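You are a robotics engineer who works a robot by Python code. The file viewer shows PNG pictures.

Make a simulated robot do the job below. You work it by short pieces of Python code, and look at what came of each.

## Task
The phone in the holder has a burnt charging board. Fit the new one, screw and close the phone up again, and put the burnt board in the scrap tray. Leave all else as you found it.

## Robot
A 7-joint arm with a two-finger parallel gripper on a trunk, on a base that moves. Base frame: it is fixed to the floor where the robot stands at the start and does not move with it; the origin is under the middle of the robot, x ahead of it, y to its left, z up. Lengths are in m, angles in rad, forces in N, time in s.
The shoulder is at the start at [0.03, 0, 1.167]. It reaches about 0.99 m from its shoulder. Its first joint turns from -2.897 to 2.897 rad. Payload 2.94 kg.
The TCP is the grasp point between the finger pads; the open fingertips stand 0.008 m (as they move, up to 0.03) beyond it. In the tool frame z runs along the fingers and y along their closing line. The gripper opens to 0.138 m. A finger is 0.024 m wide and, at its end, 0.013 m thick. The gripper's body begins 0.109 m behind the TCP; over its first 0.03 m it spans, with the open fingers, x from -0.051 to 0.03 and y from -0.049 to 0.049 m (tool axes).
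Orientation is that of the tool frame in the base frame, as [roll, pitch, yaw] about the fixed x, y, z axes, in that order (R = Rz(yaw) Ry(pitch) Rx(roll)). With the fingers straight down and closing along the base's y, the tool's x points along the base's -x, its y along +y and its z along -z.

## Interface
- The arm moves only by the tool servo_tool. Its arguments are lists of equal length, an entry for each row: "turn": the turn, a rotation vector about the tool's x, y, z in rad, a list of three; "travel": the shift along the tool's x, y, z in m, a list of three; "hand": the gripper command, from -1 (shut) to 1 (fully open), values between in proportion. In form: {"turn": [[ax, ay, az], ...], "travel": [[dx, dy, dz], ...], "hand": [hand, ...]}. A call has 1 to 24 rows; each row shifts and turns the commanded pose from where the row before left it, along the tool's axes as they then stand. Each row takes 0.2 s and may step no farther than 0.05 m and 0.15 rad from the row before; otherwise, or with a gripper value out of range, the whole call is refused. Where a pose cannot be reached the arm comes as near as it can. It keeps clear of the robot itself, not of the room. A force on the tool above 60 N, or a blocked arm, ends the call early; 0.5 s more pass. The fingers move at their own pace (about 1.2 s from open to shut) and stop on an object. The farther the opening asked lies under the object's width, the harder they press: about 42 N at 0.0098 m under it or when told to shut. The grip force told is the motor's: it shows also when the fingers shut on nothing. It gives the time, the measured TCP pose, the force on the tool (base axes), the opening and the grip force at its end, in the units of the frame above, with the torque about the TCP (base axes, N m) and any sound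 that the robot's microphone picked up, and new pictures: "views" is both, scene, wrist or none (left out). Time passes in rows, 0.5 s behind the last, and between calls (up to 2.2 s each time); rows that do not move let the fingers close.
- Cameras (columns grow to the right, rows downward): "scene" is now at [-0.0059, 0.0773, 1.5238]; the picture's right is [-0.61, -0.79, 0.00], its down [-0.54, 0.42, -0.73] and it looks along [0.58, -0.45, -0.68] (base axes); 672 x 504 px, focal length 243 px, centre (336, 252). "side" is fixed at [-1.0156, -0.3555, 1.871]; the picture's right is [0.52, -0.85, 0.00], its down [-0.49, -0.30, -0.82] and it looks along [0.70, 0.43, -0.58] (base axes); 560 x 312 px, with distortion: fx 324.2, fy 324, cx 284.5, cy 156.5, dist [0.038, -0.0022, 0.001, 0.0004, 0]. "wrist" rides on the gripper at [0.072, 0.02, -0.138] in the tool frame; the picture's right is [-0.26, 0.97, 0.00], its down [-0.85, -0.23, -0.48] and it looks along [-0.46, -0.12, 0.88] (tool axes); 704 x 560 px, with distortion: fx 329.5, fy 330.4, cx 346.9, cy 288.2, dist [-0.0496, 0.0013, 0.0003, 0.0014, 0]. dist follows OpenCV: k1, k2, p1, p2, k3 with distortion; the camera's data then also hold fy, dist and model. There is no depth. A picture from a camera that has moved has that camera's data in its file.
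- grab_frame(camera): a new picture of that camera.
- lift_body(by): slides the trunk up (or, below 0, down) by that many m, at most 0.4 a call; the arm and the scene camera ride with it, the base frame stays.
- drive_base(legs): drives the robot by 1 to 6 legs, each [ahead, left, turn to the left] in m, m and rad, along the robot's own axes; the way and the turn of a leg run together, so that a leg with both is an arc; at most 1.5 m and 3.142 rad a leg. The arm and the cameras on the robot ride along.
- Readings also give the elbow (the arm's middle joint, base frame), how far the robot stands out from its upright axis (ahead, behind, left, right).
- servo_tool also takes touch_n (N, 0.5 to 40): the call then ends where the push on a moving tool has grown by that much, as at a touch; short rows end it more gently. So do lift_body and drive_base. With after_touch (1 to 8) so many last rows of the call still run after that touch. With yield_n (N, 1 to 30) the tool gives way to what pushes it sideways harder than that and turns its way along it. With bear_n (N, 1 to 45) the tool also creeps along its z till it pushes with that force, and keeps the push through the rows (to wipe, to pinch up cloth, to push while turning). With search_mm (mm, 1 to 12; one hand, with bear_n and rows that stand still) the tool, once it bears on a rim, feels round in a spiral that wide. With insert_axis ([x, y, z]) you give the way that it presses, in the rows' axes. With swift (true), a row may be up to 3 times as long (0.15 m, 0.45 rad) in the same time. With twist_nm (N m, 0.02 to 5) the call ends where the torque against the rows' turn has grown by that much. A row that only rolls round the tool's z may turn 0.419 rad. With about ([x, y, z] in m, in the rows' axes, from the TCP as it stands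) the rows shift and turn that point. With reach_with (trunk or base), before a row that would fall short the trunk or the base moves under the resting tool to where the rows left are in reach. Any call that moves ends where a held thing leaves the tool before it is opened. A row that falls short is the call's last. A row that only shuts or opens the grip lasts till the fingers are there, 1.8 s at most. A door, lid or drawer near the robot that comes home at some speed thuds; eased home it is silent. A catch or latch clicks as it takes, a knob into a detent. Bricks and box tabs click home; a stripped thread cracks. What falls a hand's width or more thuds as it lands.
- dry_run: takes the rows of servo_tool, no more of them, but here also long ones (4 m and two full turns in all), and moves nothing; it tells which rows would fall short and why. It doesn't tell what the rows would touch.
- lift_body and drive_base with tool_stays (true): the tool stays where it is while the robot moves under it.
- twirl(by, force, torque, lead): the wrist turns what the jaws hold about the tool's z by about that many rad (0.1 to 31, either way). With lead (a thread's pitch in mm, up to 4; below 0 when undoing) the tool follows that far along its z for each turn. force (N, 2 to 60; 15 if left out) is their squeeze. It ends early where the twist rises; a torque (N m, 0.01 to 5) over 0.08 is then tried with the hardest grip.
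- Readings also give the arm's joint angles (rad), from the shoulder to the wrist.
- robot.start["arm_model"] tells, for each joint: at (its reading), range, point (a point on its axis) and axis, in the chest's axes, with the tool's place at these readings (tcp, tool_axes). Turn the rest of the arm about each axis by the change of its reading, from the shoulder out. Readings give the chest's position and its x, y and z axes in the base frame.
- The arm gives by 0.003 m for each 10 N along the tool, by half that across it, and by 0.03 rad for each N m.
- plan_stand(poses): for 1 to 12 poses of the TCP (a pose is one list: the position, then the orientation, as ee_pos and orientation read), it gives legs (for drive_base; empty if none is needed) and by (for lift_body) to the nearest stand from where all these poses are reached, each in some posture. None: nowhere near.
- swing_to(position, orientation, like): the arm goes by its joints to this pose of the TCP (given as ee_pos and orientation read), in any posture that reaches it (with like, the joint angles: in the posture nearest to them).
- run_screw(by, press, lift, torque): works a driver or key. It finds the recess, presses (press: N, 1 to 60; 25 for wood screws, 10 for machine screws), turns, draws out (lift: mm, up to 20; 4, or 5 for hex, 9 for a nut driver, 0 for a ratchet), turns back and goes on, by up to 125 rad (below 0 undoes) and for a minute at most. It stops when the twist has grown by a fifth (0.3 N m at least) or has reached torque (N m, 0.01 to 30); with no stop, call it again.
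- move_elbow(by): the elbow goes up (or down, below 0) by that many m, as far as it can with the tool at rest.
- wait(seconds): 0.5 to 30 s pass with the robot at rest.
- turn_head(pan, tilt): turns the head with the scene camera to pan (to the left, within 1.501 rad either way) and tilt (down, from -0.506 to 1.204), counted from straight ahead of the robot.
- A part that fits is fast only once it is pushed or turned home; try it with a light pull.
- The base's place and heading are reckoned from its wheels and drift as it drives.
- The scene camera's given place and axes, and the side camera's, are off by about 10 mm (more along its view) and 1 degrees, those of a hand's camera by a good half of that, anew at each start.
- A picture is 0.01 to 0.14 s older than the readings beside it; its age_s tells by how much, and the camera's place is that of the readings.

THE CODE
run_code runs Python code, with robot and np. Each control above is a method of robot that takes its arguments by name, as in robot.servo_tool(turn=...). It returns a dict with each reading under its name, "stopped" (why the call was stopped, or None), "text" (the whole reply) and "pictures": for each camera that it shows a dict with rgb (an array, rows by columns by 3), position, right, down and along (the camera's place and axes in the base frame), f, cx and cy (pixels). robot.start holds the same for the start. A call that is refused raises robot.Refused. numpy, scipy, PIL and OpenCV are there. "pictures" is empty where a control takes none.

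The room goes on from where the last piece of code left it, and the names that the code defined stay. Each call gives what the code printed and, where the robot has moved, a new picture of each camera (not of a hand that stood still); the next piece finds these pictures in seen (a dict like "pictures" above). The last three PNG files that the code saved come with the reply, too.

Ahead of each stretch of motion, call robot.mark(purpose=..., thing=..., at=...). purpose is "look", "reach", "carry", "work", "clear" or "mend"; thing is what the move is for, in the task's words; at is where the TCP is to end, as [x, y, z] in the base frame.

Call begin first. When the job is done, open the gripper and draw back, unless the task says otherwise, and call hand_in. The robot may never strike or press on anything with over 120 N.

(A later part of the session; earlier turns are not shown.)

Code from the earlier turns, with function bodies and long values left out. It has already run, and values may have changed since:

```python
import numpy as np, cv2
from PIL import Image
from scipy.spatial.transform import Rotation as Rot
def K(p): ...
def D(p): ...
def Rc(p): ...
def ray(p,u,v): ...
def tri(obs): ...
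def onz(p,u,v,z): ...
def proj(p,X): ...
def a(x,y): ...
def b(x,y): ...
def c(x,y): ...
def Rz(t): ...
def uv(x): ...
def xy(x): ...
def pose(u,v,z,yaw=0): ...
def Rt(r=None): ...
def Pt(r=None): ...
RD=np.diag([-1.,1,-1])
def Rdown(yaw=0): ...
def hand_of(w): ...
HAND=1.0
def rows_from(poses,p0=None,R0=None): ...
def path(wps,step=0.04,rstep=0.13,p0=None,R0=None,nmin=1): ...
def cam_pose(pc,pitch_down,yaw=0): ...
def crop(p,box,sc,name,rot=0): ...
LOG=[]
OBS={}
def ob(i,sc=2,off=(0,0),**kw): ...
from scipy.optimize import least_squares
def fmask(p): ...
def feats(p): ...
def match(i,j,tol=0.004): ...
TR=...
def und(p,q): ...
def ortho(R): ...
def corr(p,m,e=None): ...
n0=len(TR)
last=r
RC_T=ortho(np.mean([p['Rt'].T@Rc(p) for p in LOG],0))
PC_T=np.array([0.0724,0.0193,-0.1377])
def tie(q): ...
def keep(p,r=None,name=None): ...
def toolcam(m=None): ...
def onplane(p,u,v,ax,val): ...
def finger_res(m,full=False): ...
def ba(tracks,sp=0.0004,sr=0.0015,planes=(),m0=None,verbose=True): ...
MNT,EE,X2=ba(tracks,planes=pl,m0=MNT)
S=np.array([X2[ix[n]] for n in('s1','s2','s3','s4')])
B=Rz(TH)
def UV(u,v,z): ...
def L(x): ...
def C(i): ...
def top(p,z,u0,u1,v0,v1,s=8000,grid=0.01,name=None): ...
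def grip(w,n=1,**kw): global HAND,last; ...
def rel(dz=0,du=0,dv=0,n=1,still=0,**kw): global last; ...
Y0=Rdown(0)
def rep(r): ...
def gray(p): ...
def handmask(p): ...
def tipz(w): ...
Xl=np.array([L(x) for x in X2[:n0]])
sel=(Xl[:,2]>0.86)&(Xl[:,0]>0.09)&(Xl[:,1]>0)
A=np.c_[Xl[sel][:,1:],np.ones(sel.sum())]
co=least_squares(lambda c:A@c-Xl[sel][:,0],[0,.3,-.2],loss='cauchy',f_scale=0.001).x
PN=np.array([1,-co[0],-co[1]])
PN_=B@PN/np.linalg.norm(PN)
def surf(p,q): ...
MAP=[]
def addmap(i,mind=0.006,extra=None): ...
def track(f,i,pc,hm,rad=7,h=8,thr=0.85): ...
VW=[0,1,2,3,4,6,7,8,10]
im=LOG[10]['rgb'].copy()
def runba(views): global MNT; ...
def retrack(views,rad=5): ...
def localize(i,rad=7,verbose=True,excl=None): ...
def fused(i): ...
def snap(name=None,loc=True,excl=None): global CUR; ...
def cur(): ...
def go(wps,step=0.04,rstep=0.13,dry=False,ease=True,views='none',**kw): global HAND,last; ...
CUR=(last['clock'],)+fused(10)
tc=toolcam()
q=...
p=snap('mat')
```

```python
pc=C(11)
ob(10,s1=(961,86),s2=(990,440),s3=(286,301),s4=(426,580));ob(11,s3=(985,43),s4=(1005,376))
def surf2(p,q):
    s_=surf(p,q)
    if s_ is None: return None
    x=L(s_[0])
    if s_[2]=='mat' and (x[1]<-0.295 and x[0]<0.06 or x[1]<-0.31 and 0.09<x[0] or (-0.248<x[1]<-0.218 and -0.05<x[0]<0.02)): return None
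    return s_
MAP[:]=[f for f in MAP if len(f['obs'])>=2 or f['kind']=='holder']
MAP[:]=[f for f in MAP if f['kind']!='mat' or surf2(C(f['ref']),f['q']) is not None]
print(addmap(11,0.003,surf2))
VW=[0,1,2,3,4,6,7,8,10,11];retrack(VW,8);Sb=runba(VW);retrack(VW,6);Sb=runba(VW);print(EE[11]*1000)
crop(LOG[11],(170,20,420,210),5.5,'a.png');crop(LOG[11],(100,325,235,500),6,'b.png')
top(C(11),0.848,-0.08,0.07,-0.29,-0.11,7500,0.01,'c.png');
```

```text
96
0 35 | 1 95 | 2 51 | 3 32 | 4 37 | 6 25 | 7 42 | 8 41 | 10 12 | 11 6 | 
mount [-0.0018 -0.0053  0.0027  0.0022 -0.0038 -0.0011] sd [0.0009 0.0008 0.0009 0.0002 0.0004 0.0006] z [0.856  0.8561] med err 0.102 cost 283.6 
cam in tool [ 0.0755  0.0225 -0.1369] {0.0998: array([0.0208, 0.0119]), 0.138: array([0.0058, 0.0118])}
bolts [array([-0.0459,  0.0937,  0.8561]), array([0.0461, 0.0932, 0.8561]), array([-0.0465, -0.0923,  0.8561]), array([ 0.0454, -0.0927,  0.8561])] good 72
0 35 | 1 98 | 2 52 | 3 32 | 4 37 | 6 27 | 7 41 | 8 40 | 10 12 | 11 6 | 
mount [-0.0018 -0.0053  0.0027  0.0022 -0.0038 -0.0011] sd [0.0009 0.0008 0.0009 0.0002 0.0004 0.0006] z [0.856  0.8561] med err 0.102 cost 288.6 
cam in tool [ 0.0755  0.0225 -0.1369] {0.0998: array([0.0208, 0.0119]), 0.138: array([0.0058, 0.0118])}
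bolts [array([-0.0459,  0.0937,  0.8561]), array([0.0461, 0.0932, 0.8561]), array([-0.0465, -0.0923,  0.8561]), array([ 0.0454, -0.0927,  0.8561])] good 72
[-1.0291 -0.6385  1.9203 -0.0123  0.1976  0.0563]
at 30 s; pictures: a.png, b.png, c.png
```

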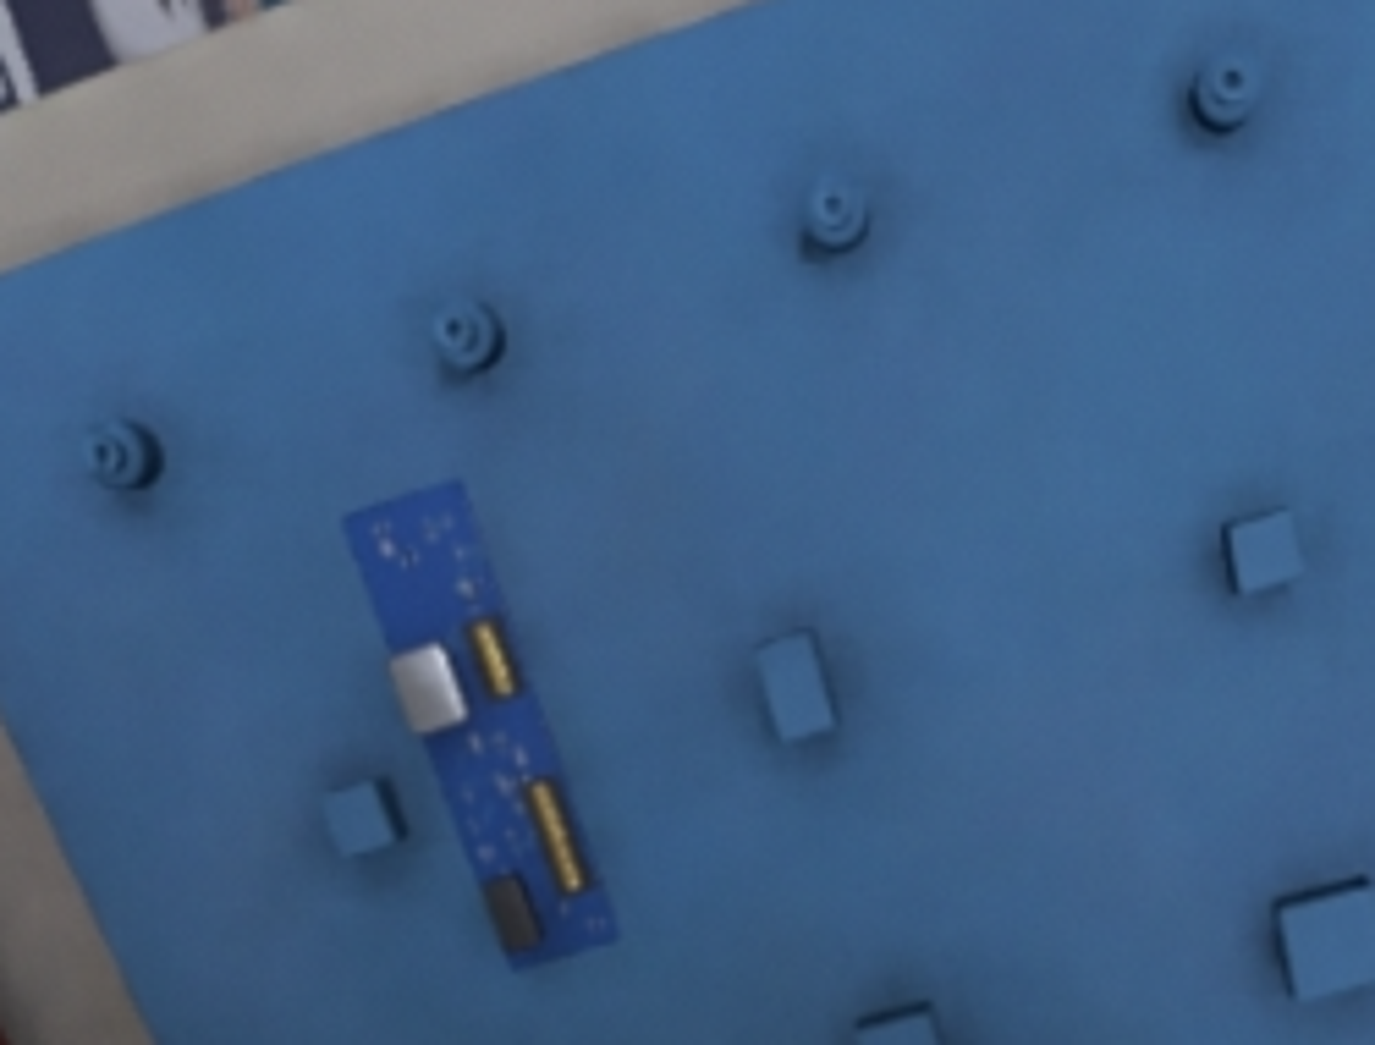

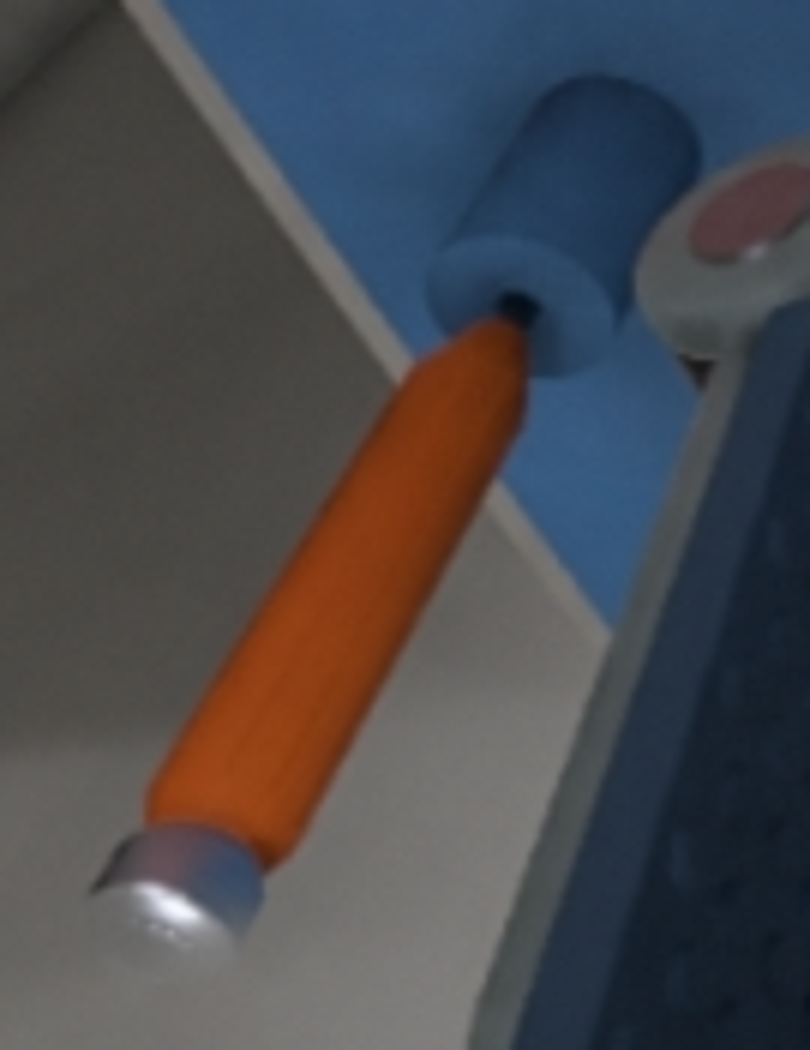

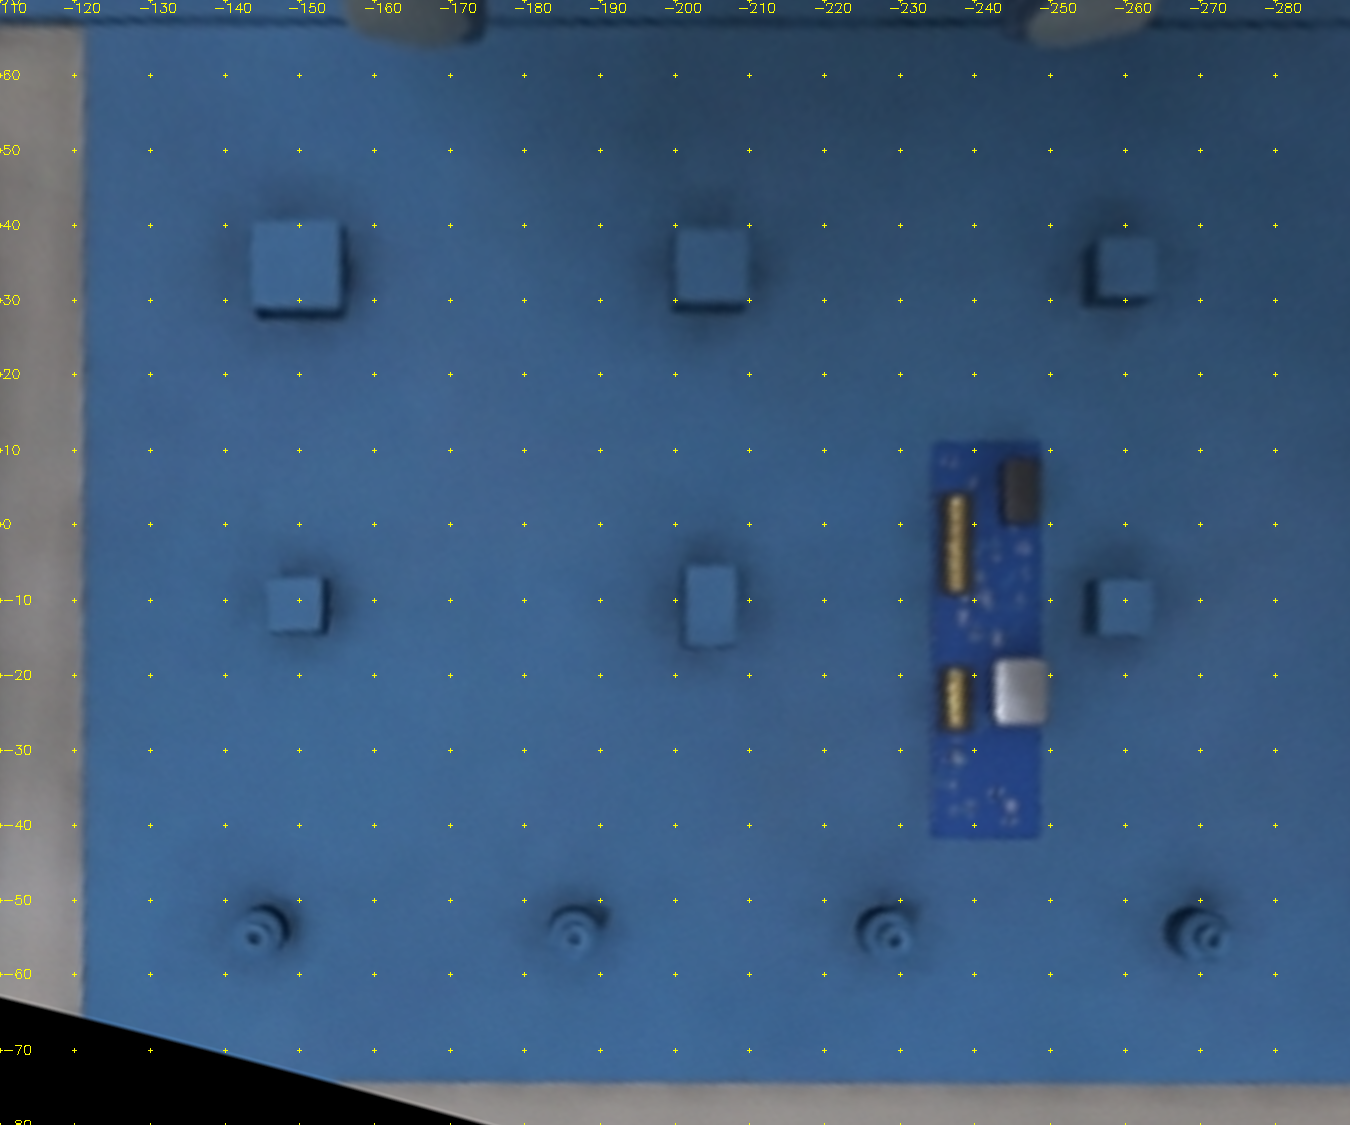

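```python
def T3(*obs):
    x,r=tri([(C(i),u,v) for i,u,v in obs]);return L(x),r
def cp(box,sc,x,y): return (box[0]+(x+.5)/sc-.5,box[1]+(y+.5)/sc-.5)
def Z(i,u,v,z): return L(onz(C(i),u,v,z))
crop(LOG[1],(35,455,105,525),12,'a.png')
print('cap',T3((11,*cp((100,325),6,165,933)),(1,54.5,507.5)))
print('cup top',[Z(11,*cp((100,325),6,522,307),z) for z in(0.865,0.87,0.875,0.88)])
print('cup base',Z(11,*cp((100,325),6,612,148),0.841))
# screws
b10=(130,40)
for n,q,q11 in[('sub_near',(246,400),(1128,69)),('sub_far',(392,736),(1126,304))]: print(n,T3((10,*cp(b10,3.3,*q)),(11,*cp((0,0),2,*q11))))
print('main_near',T3((10,*cp(b10,3.3,817,351)),(8,*cp((0,0),2,159,647))))
for z in(0.86,0.862,0.864): print(z,[Z(10,*cp(b10,3.3,*q),z) for q in[(246,400),(392,736),(817,351),(1118,545)]])
for z in (0.848,0.852): print([Z(11,*cp((170,20),5.5,*q),z) for q in[(1232,79),(831,204),(454,329),(103,456)]])
crop(LOG[4],(300,405,480,510),7,'b.png');crop(LOG[10],(0,130,150,330),6,'c.png')
```

```text
cap (array([ 0.1244, -0.3557,  0.9645]), [0.0005, 0.0005])
cup top [array([ 0.1335, -0.3663,  0.865 ]), array([ 0.1297, -0.3619,  0.87  ]), array([ 0.1259, -0.3574,  0.875 ]), array([ 0.1221, -0.3529,  0.88  ])]
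cup base [ 0.1258 -0.3577  0.841 ]
sub_near (array([-0.0314, -0.0579,  0.8635]), [0.0001, 0.0001])
sub_far (array([ 0.0304, -0.058 ,  0.8638]), [0.0003, 0.0003])
main_near (array([-0.013 ,  0.0337,  0.8639]), [0.0001, 0.0001])
0.86 [array([-0.0313, -0.0594,  0.86  ]), array([ 0.032 , -0.0597,  0.86  ]), array([-0.0127,  0.0339,  0.86  ]), array([0.0318, 0.0777, 0.86  ])]
0.862 [array([-0.0313, -0.0585,  0.862 ]), array([ 0.0313, -0.0588,  0.862 ]), array([-0.0129,  0.0337,  0.862 ]), array([0.0311, 0.0771, 0.862 ])]
0.864 [array([-0.0313, -0.0577,  0.864 ]), array([ 0.0306, -0.058 ,  0.864 ]), array([-0.0131,  0.0336,  0.864 ]), array([0.0304, 0.0766, 0.864 ])]
[array([-0.0551, -0.1439,  0.848 ]), array([-0.0553, -0.1867,  0.848 ]), array([-0.0554, -0.2293,  0.848 ]), array([-0.0552, -0.2719,  0.848 ])]
[array([-0.0546, -0.1445,  0.852 ]), array([-0.0548, -0.1866,  0.852 ]), array([-0.0549, -0.2284,  0.852 ]), array([-0.0546, -0.2702,  0.852 ])]
at 30 s; pictures: a.png, b.png, c.png
```

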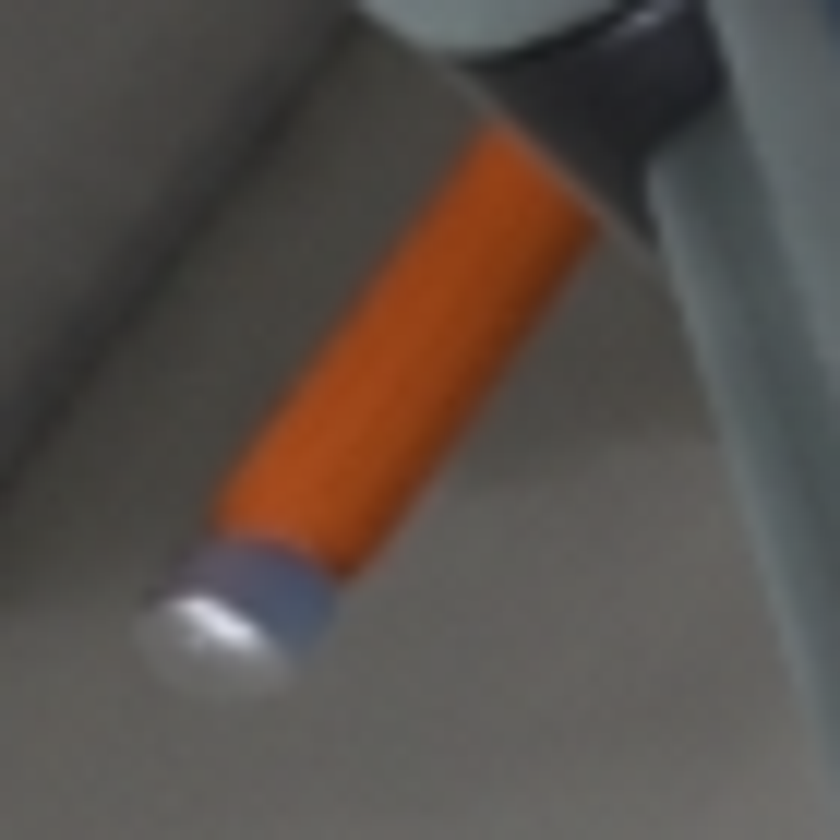

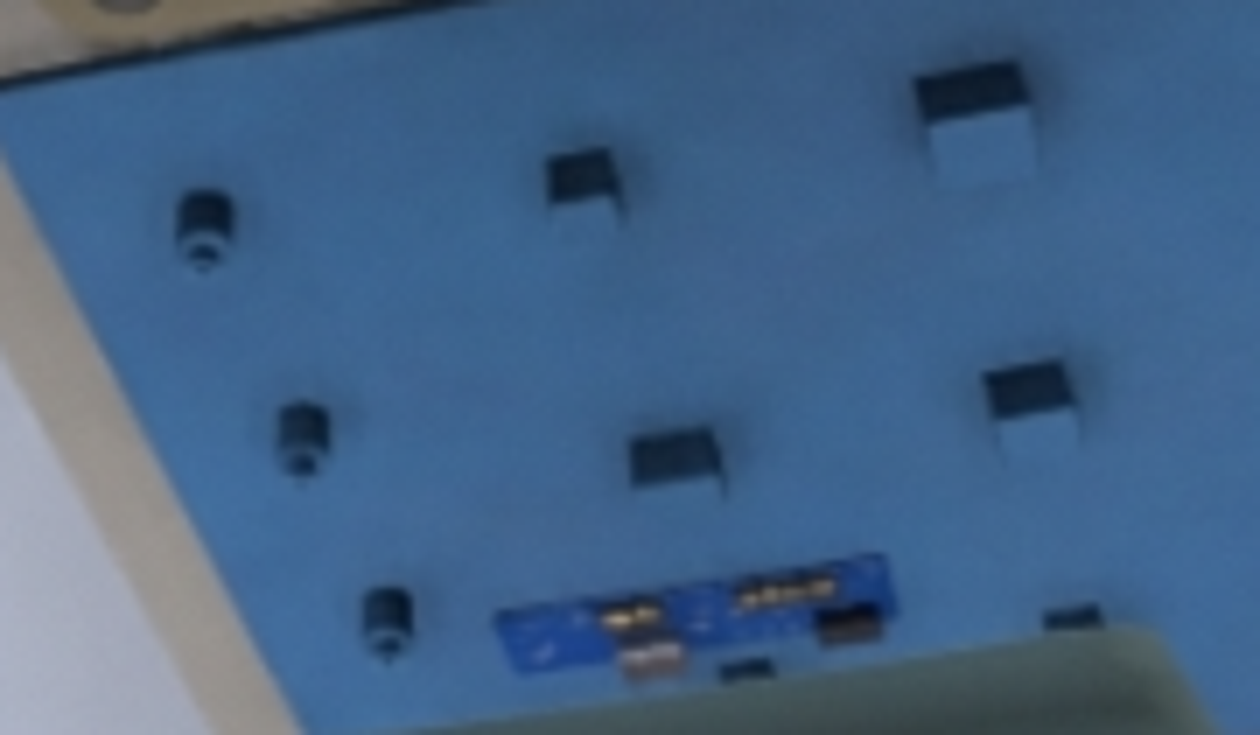

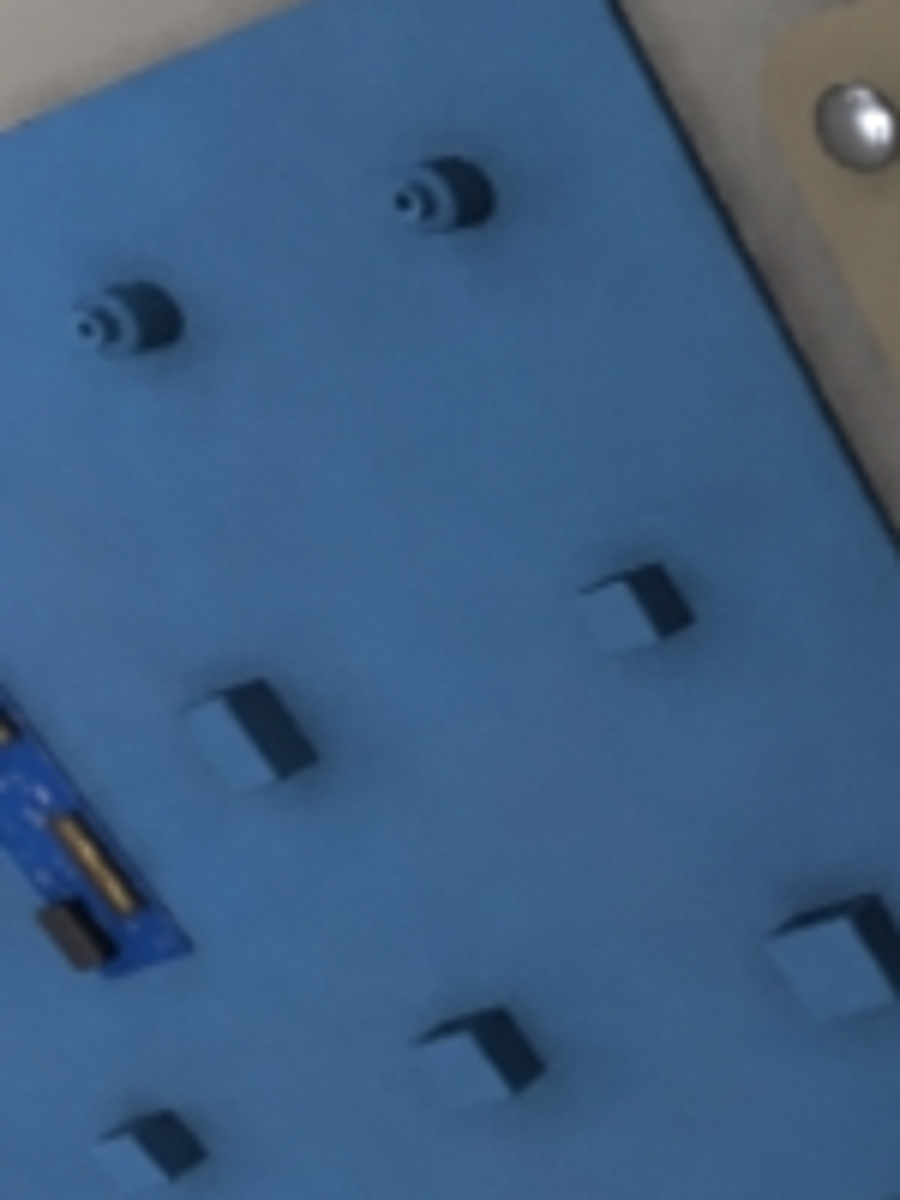

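```python
CMD=[*fused(11),0.3]   # position, rotation, relative variance
print(L(CMD[0]))
def blend(p,R,var):
    k=CMD[2]/(CMD[2]+var);CMD[0]=CMD[0]+k*(p-CMD[0]);CMD[1]=Rot.from_rotvec(k*Rot.from_matrix(R@CMD[1].T).as_rotvec()).as_matrix()@CMD[1];CMD[2]*=(1-k)
def after(r,ps,moved=True,reset=False):
    global last
    last=r;rep(r);F=np.array(r['wrist_force']);pm=Pt(r)
    if reset or ps is None:
        CMD[:]=[pm-F*np.array([1.5e-4,1.5e-4,3e-4]),Rt(r),1.5];return
    if r['stopped']:
        pts=[CMD[0]]+[p for p,_ in ps];Rs=[CMD[1]]+[R for _,R in ps];best=None
        for k in range(len(pts)-1):
            d=pts[k+1]-pts[k];t=np.clip((pm-pts[k])@d/(d@d+1e-12),0,1);x=pts[k]+t*d;e=np.linalg.norm(x-pm)
            if best is None or e<best[0]: best=(e,x,Rs[k+1])
        CMD[:]=[best[1],best[2],CMD[2]+0.3]
    else:
        CMD[:]=[ps[-1][0],ps[-1][1],CMD[2]+0.03+1.0*np.linalg.norm(ps[-1][0]-CMD[0])]
        if np.linalg.norm(F)<2.0:
            print('   meas-cmd mm',(uv(pm-CMD[0])*1000).round(2));blend(pm,Rt(r),1.0)
def send(ps,H,views='none',reset=False,**kw):
    global HAND
    T,V=rows_from(ps,CMD[0],CMD[1])
    r=robot.servo_tool(turn=T,travel=V,hand=[float(x) for x in H],views=views,**kw);HAND=H[-1];after(r,ps,reset=reset);return r
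def go(wps,step=0.04,rstep=0.13,dry=False,ease=True,still=0,**kw):
    p0,R0=CMD[0],CMD[1];ps,H=path(wps,step,rstep,p0,R0)
    if ease:
        pa,Ra=ps[-2] if len(ps)>1 else (p0,R0);pb,Rb=ps[-1];rv=Rot.from_matrix(Ra.T@Rb).as_rotvec()
        if np.linalg.norm(pb-pa)>0.012 or np.linalg.norm(rv)>0.05:
            for t in (0.62,0.92): ps.insert(-1,(pa+(pb-pa)*t,Ra@Rot.from_rotvec(rv*t).as_matrix()));H.insert(-1,H[-1])
    ps+=[ps[-1]]*still;H+=[H[-1]]*still
    if dry:
        T,V=rows_from(ps,p0,R0);print(len(T),robot.dry_run(turn=T[:24],travel=V[:24],hand=H[:24])['text']);return
    for i in range(0,len(ps),24):
        r=send(ps[i:i+24],H[i:i+24],**kw)
        if r['stopped']: break
    return r
def rel(dz=0,du=0,dv=0,n=1,still=0,w=None,**kw):
    d=B@np.array([du,dv,dz]);ps=[(CMD[0]+d*(k+1)/n,CMD[1]) for k in range(n)];ps+=[ps[-1]]*still
    return send(ps,[HAND if w is None else hand_of(w)]*len(ps),**kw)
def grip(w,n=1,**kw):
    global HAND
    HAND=hand_of(w);r=robot.servo_tool(turn=[[0,0,0]]*n,travel=[[0,0,0]]*n,hand=[HAND]*n,views='none',**kw)
    global last
    last=r;rep(r);return r
def snap(name=None,loc=True,excl=None,free=True):
    r=robot.grab_frame(camera='wrist');i=keep(r['pictures']['wrist'],name=name);print('snap',i,name)
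    if loc:
        localize(i,excl=excl)
        if i in EE: print('   fused-cmd mm',(uv(fused(i)[0]-CMD[0])*1000).round(2))
    return C(i)
def mark(purpose,thing,p): robot.mark(purpose=purpose,thing=thing,at=[float(x) for x in p])
DRV=np.array([0.1255,-0.3570])
W=[(UV(0.085,-0.275,1.0),Y0),(UV(*DRV,1.008),Y0,hand_of(0.04))]
mark('reach','screwdriver',W[-1][0]);go(W)
p=snap('over driver');crop(p,(200,150,520,400),4,'a.png')
```

```text
[ 0.0516 -0.201   0.9381]
t 31.8 stop: None | uvz [ 0.1249 -0.3558  1.0061] rot [ 0.03  0.34 -0.1 ] F [-0.2  0.1  0.2] T [-0.03  0.05 -0.01] w 0.0405 ff 0.1
   meas-cmd mm [-0.56  1.19 -1.9 ]
snap 12 over driver
  localize: too few 0
at 32 s; pictures: scene, wrist, side, a.png
```

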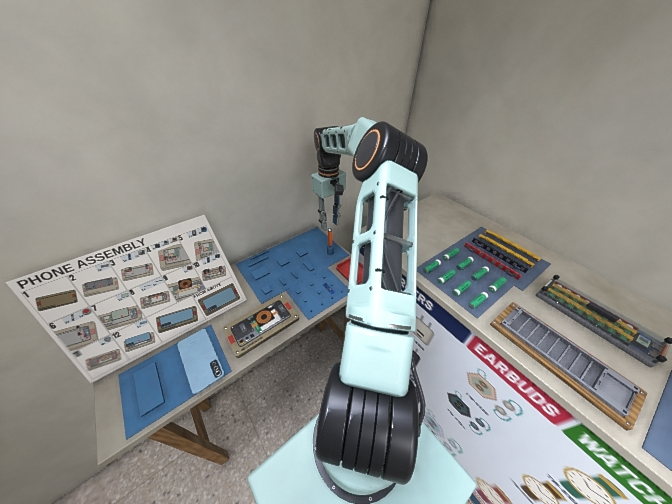

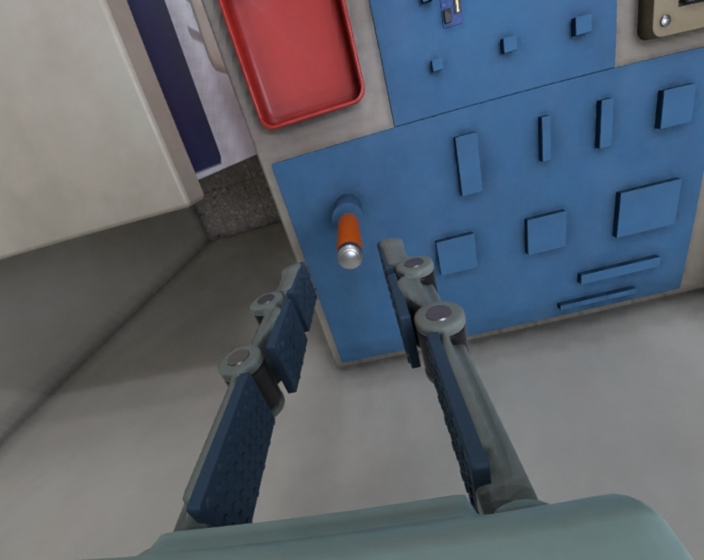

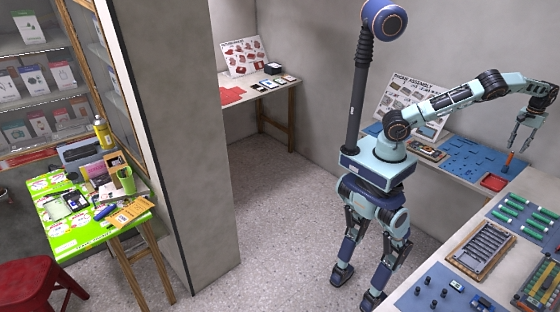

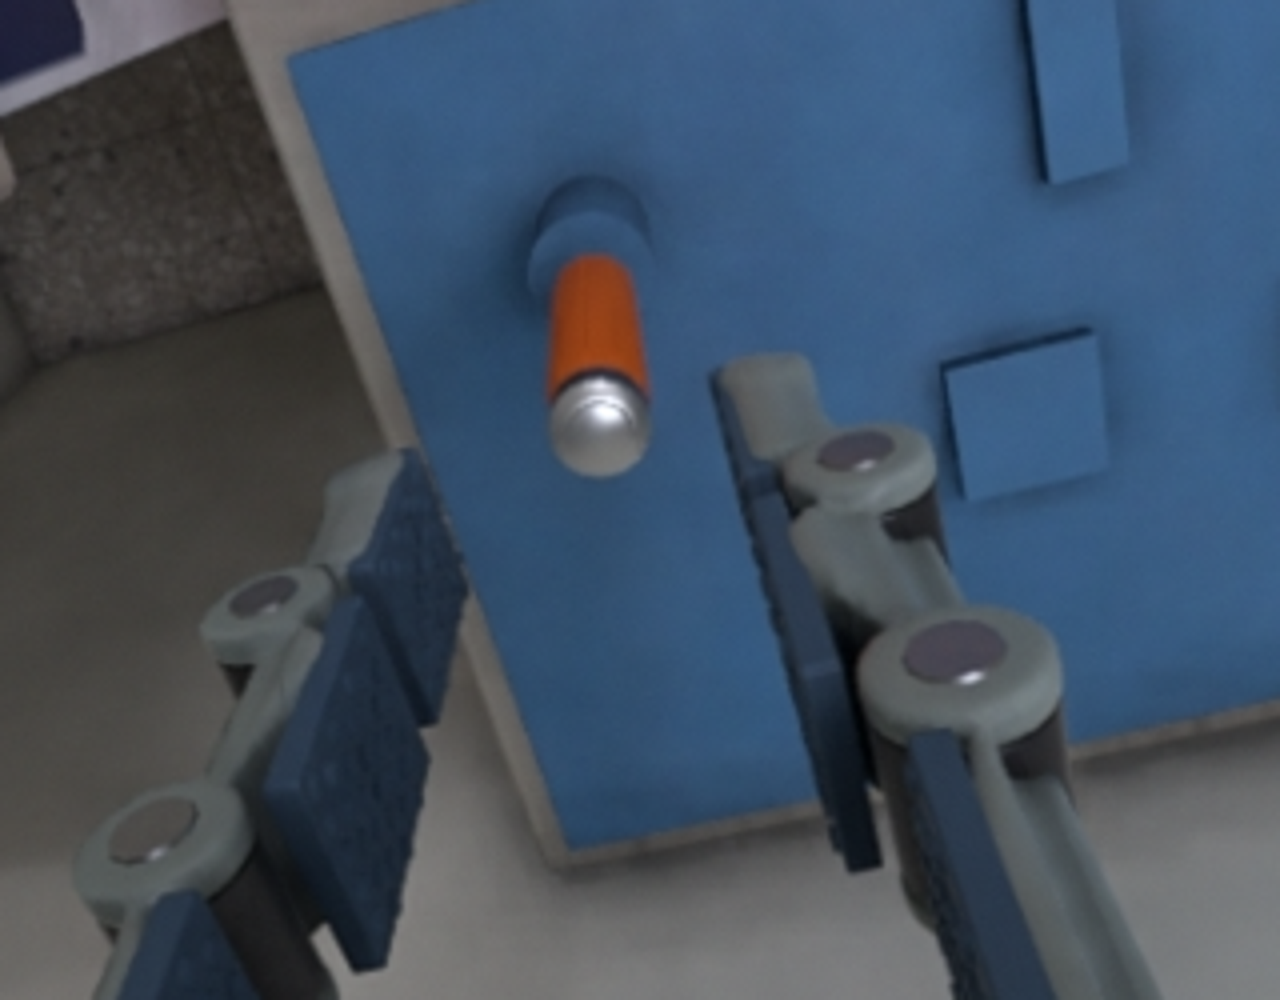

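```python
print(last['chest position'],last['chest axes'],last['joint angles'])
r=robot.wait(seconds=1.0);last=r;rep(r);print(r['chest position'],r['chest axes'],r['joint angles'])
p=snap('over driver 2')
VW=[0,1,2,3,4,6,7,8,10,11,13];addmap(13,0.003,surf2);retrack(VW,7);Sb=runba(VW);print(EE[13]*1000,L(fused(13)[0]))
crop(p,(310,180,390,280),10,'a.png')
top(C(13),0.849,0.06,0.31,-0.41,-0.02,3500,0.02,'b.png');
```

```text
[0.2363, -0.125, 1.1667] [[0.9555, -0.2951, -0.0001], [0.2951, 0.9555, 0.0], [0.0001, 0.0, 1.0]] [0.873, 0.942, 0.628, 1.084, -0.525, 1.271, -0.297]
t 32.8 stop: None | uvz [ 0.1247 -0.3559  1.0063] rot [-0.21  0.34 -0.22] F [-0.4  1.  -0.5] T [-0.01 -0.01  0.03] w 0.0405 ff 0.1
   > mean force: [-0.24, 0.04, -0.19]
[0.2362, -0.125, 1.1667] [[0.9555, -0.2951, 0.0], [0.2951, 0.9555, 0.0], [0.0, 0.0, 1.0]] [0.874, 0.939, 0.628, 1.087, -0.525, 1.267, -0.295]
snap 13 over driver 2
  localize: too few 0
0 36 | 1 98 | 2 56 | 3 32 | 4 37 | 6 26 | 7 41 | 8 39 | 10 12 | 11 13 | 13 6 | 
mount [-0.0016 -0.005   0.0026  0.0022 -0.0037 -0.0011] sd [0.0008 0.0008 0.0008 0.0002 0.0004 0.0006] z [0.8561 0.8561] med err 0.106 cost 302.3 
cam in tool [ 0.0755  0.0224 -0.1369] {0.0998: array([0.0208, 0.0119]), 0.138: array([0.0058, 0.0118])}
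bolts [array([-0.0459,  0.0937,  0.8561]), array([0.0461, 0.0932, 0.8561]), array([-0.0465, -0.0922,  0.8561]), array([ 0.0454, -0.0926,  0.8561])] good 74
[ 0.8047 -0.1116 -0.936  -0.1608  0.019   0.2428] [ 0.1246 -0.3557  1.0065]
at 33 s; pictures: scene, wrist, side, a.png, b.png
```

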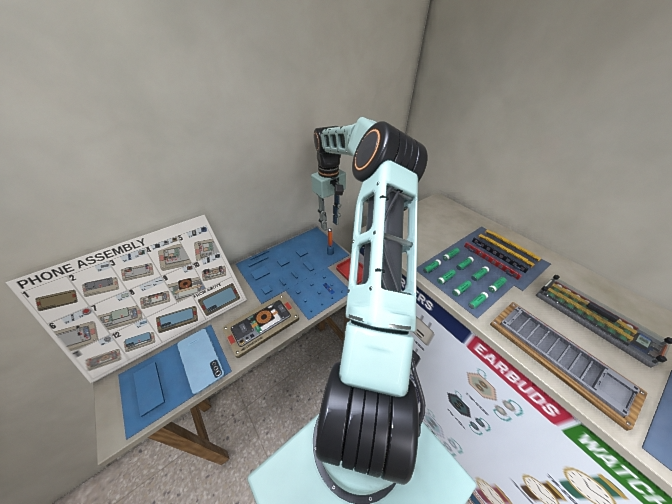

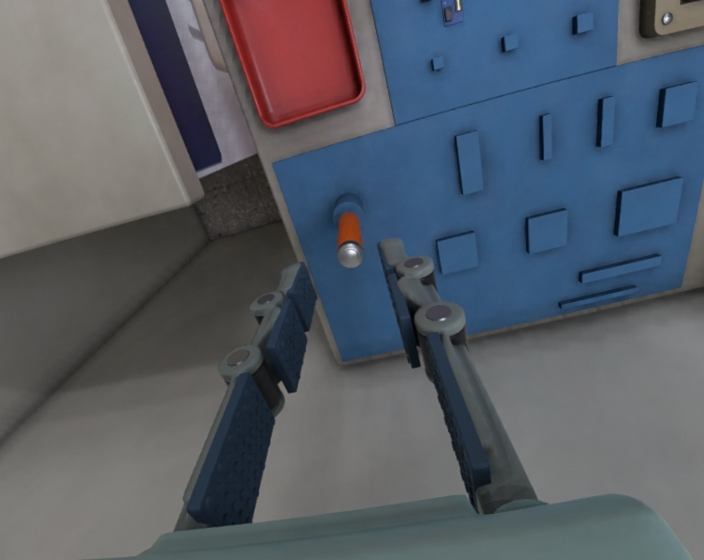

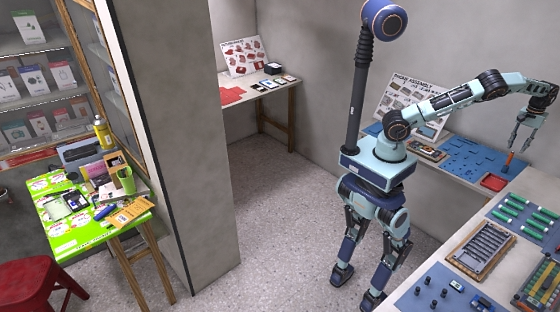

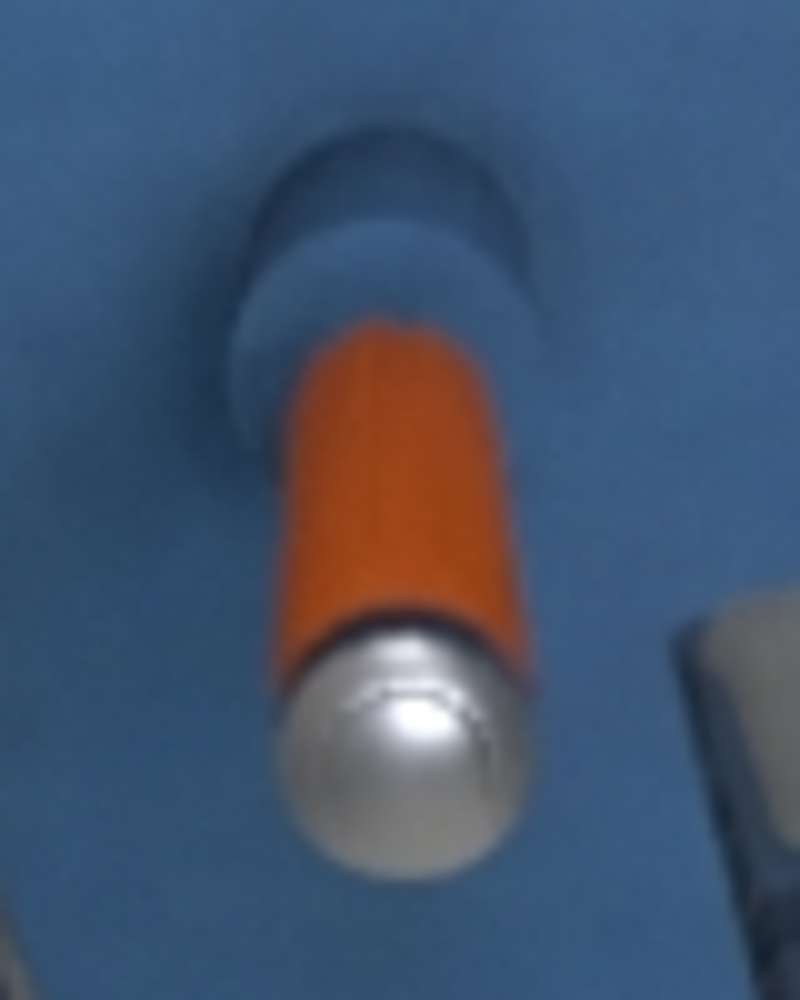

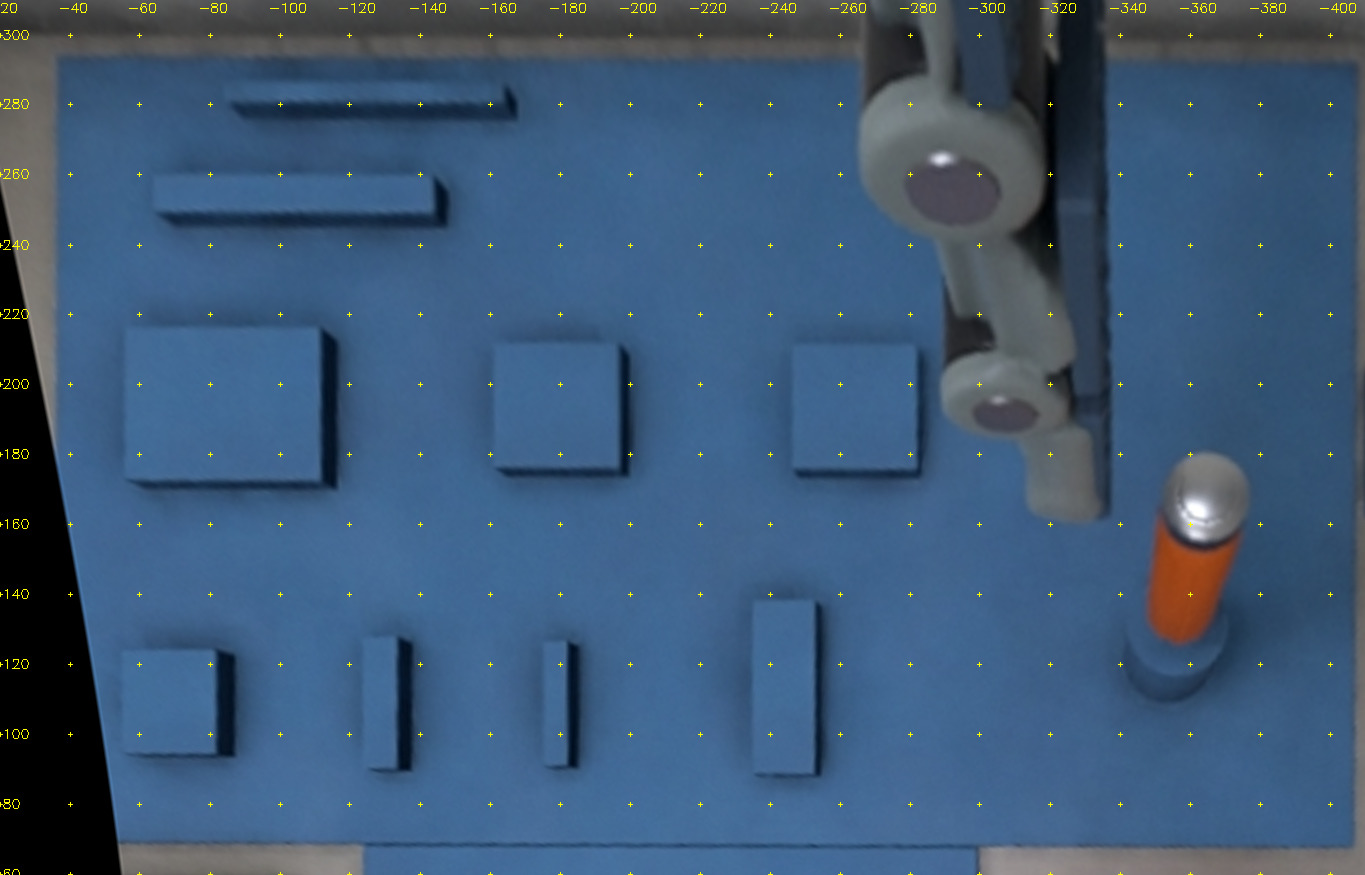

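```python
print('cap',T3((11,*cp((100,325),6,168,922)),(13,*cp((310,180),10,405,757))))
print('cup top',T3((11,*cp((100,325),6,522,307)),(13,*cp((310,180),10,388,374))))
print('cup base',T3((11,*cp((100,325),6,612,148)),(13,*cp((310,180),10,388,268))))
# axis of the handle from the orange silhouette in both views
def orange(p,box):
    im=p['rgb'].astype('f4');s_=(im[...,0]-im[...,2]);m=np.zeros(s_.shape,bool);m[box[1]:box[3],box[0]:box[2]]=1;return s_*m
def edges(i,X0,X1,rad=0.0065,n=14):
    pc=C(i);sg=cv2.GaussianBlur(orange(pc,(0,0,704,560)),(0,0),0.5);out=[]
    from scipy.ndimage import map_coordinates as mc
    for t in np.linspace(0,1,n):
        X=X0+(X1-X0)*t;a_,b_=proj(pc,[X,X+(X1-X0)*0.05]);d=(b_-a_)/np.linalg.norm(b_-a_);nn=np.array([-d[1],d[0]]);R_=rad*330/np.linalg.norm(X-pc['position'])*1.7
        ss=np.linspace(-R_,R_,200);P_=a_+ss[:,None]*nn;v=mc(sg,[P_[:,1],P_[:,0]],order=1);g=np.gradient(v)
        l=ss[g[:100].argmax()];r_=ss[100+g[100:].argmin()];out+=[a_+l*nn,a_+r_*nn]
    return np.array(out)
E_={i:edges(i,UV(*DRV,0.90),UV(*DRV,0.94 if i==13 else 0.95)) for i in(11,13)}
def cylres(x):
    A_=UV(x[0],x[1],0.90);B_=UV(x[2],x[3],0.95);a_=(B_-A_)/np.linalg.norm(B_-A_);o=[]
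    for i,e in E_.items():
        for q in e:
            c_,d=ray(C(i),*q);n=np.cross(a_,d);o.append(abs((A_-c_)@n/np.linalg.norm(n))-x[4])
    return np.array(o)*1000
so=least_squares(cylres,[*DRV,*DRV,0.006],loss='cauchy',f_scale=0.2,x_scale=1e-3);print(so.x,np.std(so.fun))
```

```text
cap (array([ 0.1211, -0.3518,  0.9663]), [0.0002, 0.0002])
cup top (array([ 0.123 , -0.3537,  0.879 ]), [0.0002, 0.0002])
cup base (array([ 0.1226, -0.3537,  0.8461]), [0.0002, 0.0002])
[ 0.1222 -0.3529  0.122  -0.3531  0.0076] 1.3387302600892637
at 33 s; pictures: none, as the robot has not moved
```

```python
CMD[:]=[*fused(13),0.4]
DRV=np.array([0.123,-0.3538])
mark('reach','screwdriver',UV(*DRV,0.928));go([(UV(*DRV,0.928),Y0,hand_of(0.034))],step=0.025)
p=snap('around driver');crop(p,(250,190,470,420),5,'a.png')
```

```text
t 34.6 stop: None | uvz [ 0.1242 -0.3545  0.928 ] rot [ 0.21 -0.17 -0.16] F [ 0.7  0.  -0.1] T [ 0.04 -0.01  0.04] w 0.0334 ff 0.0
   meas-cmd mm [ 1.21 -0.66  0.  ]
snap 14 around driver
  localize: too few 0
at 35 s; pictures: scene, wrist, side, a.png
```

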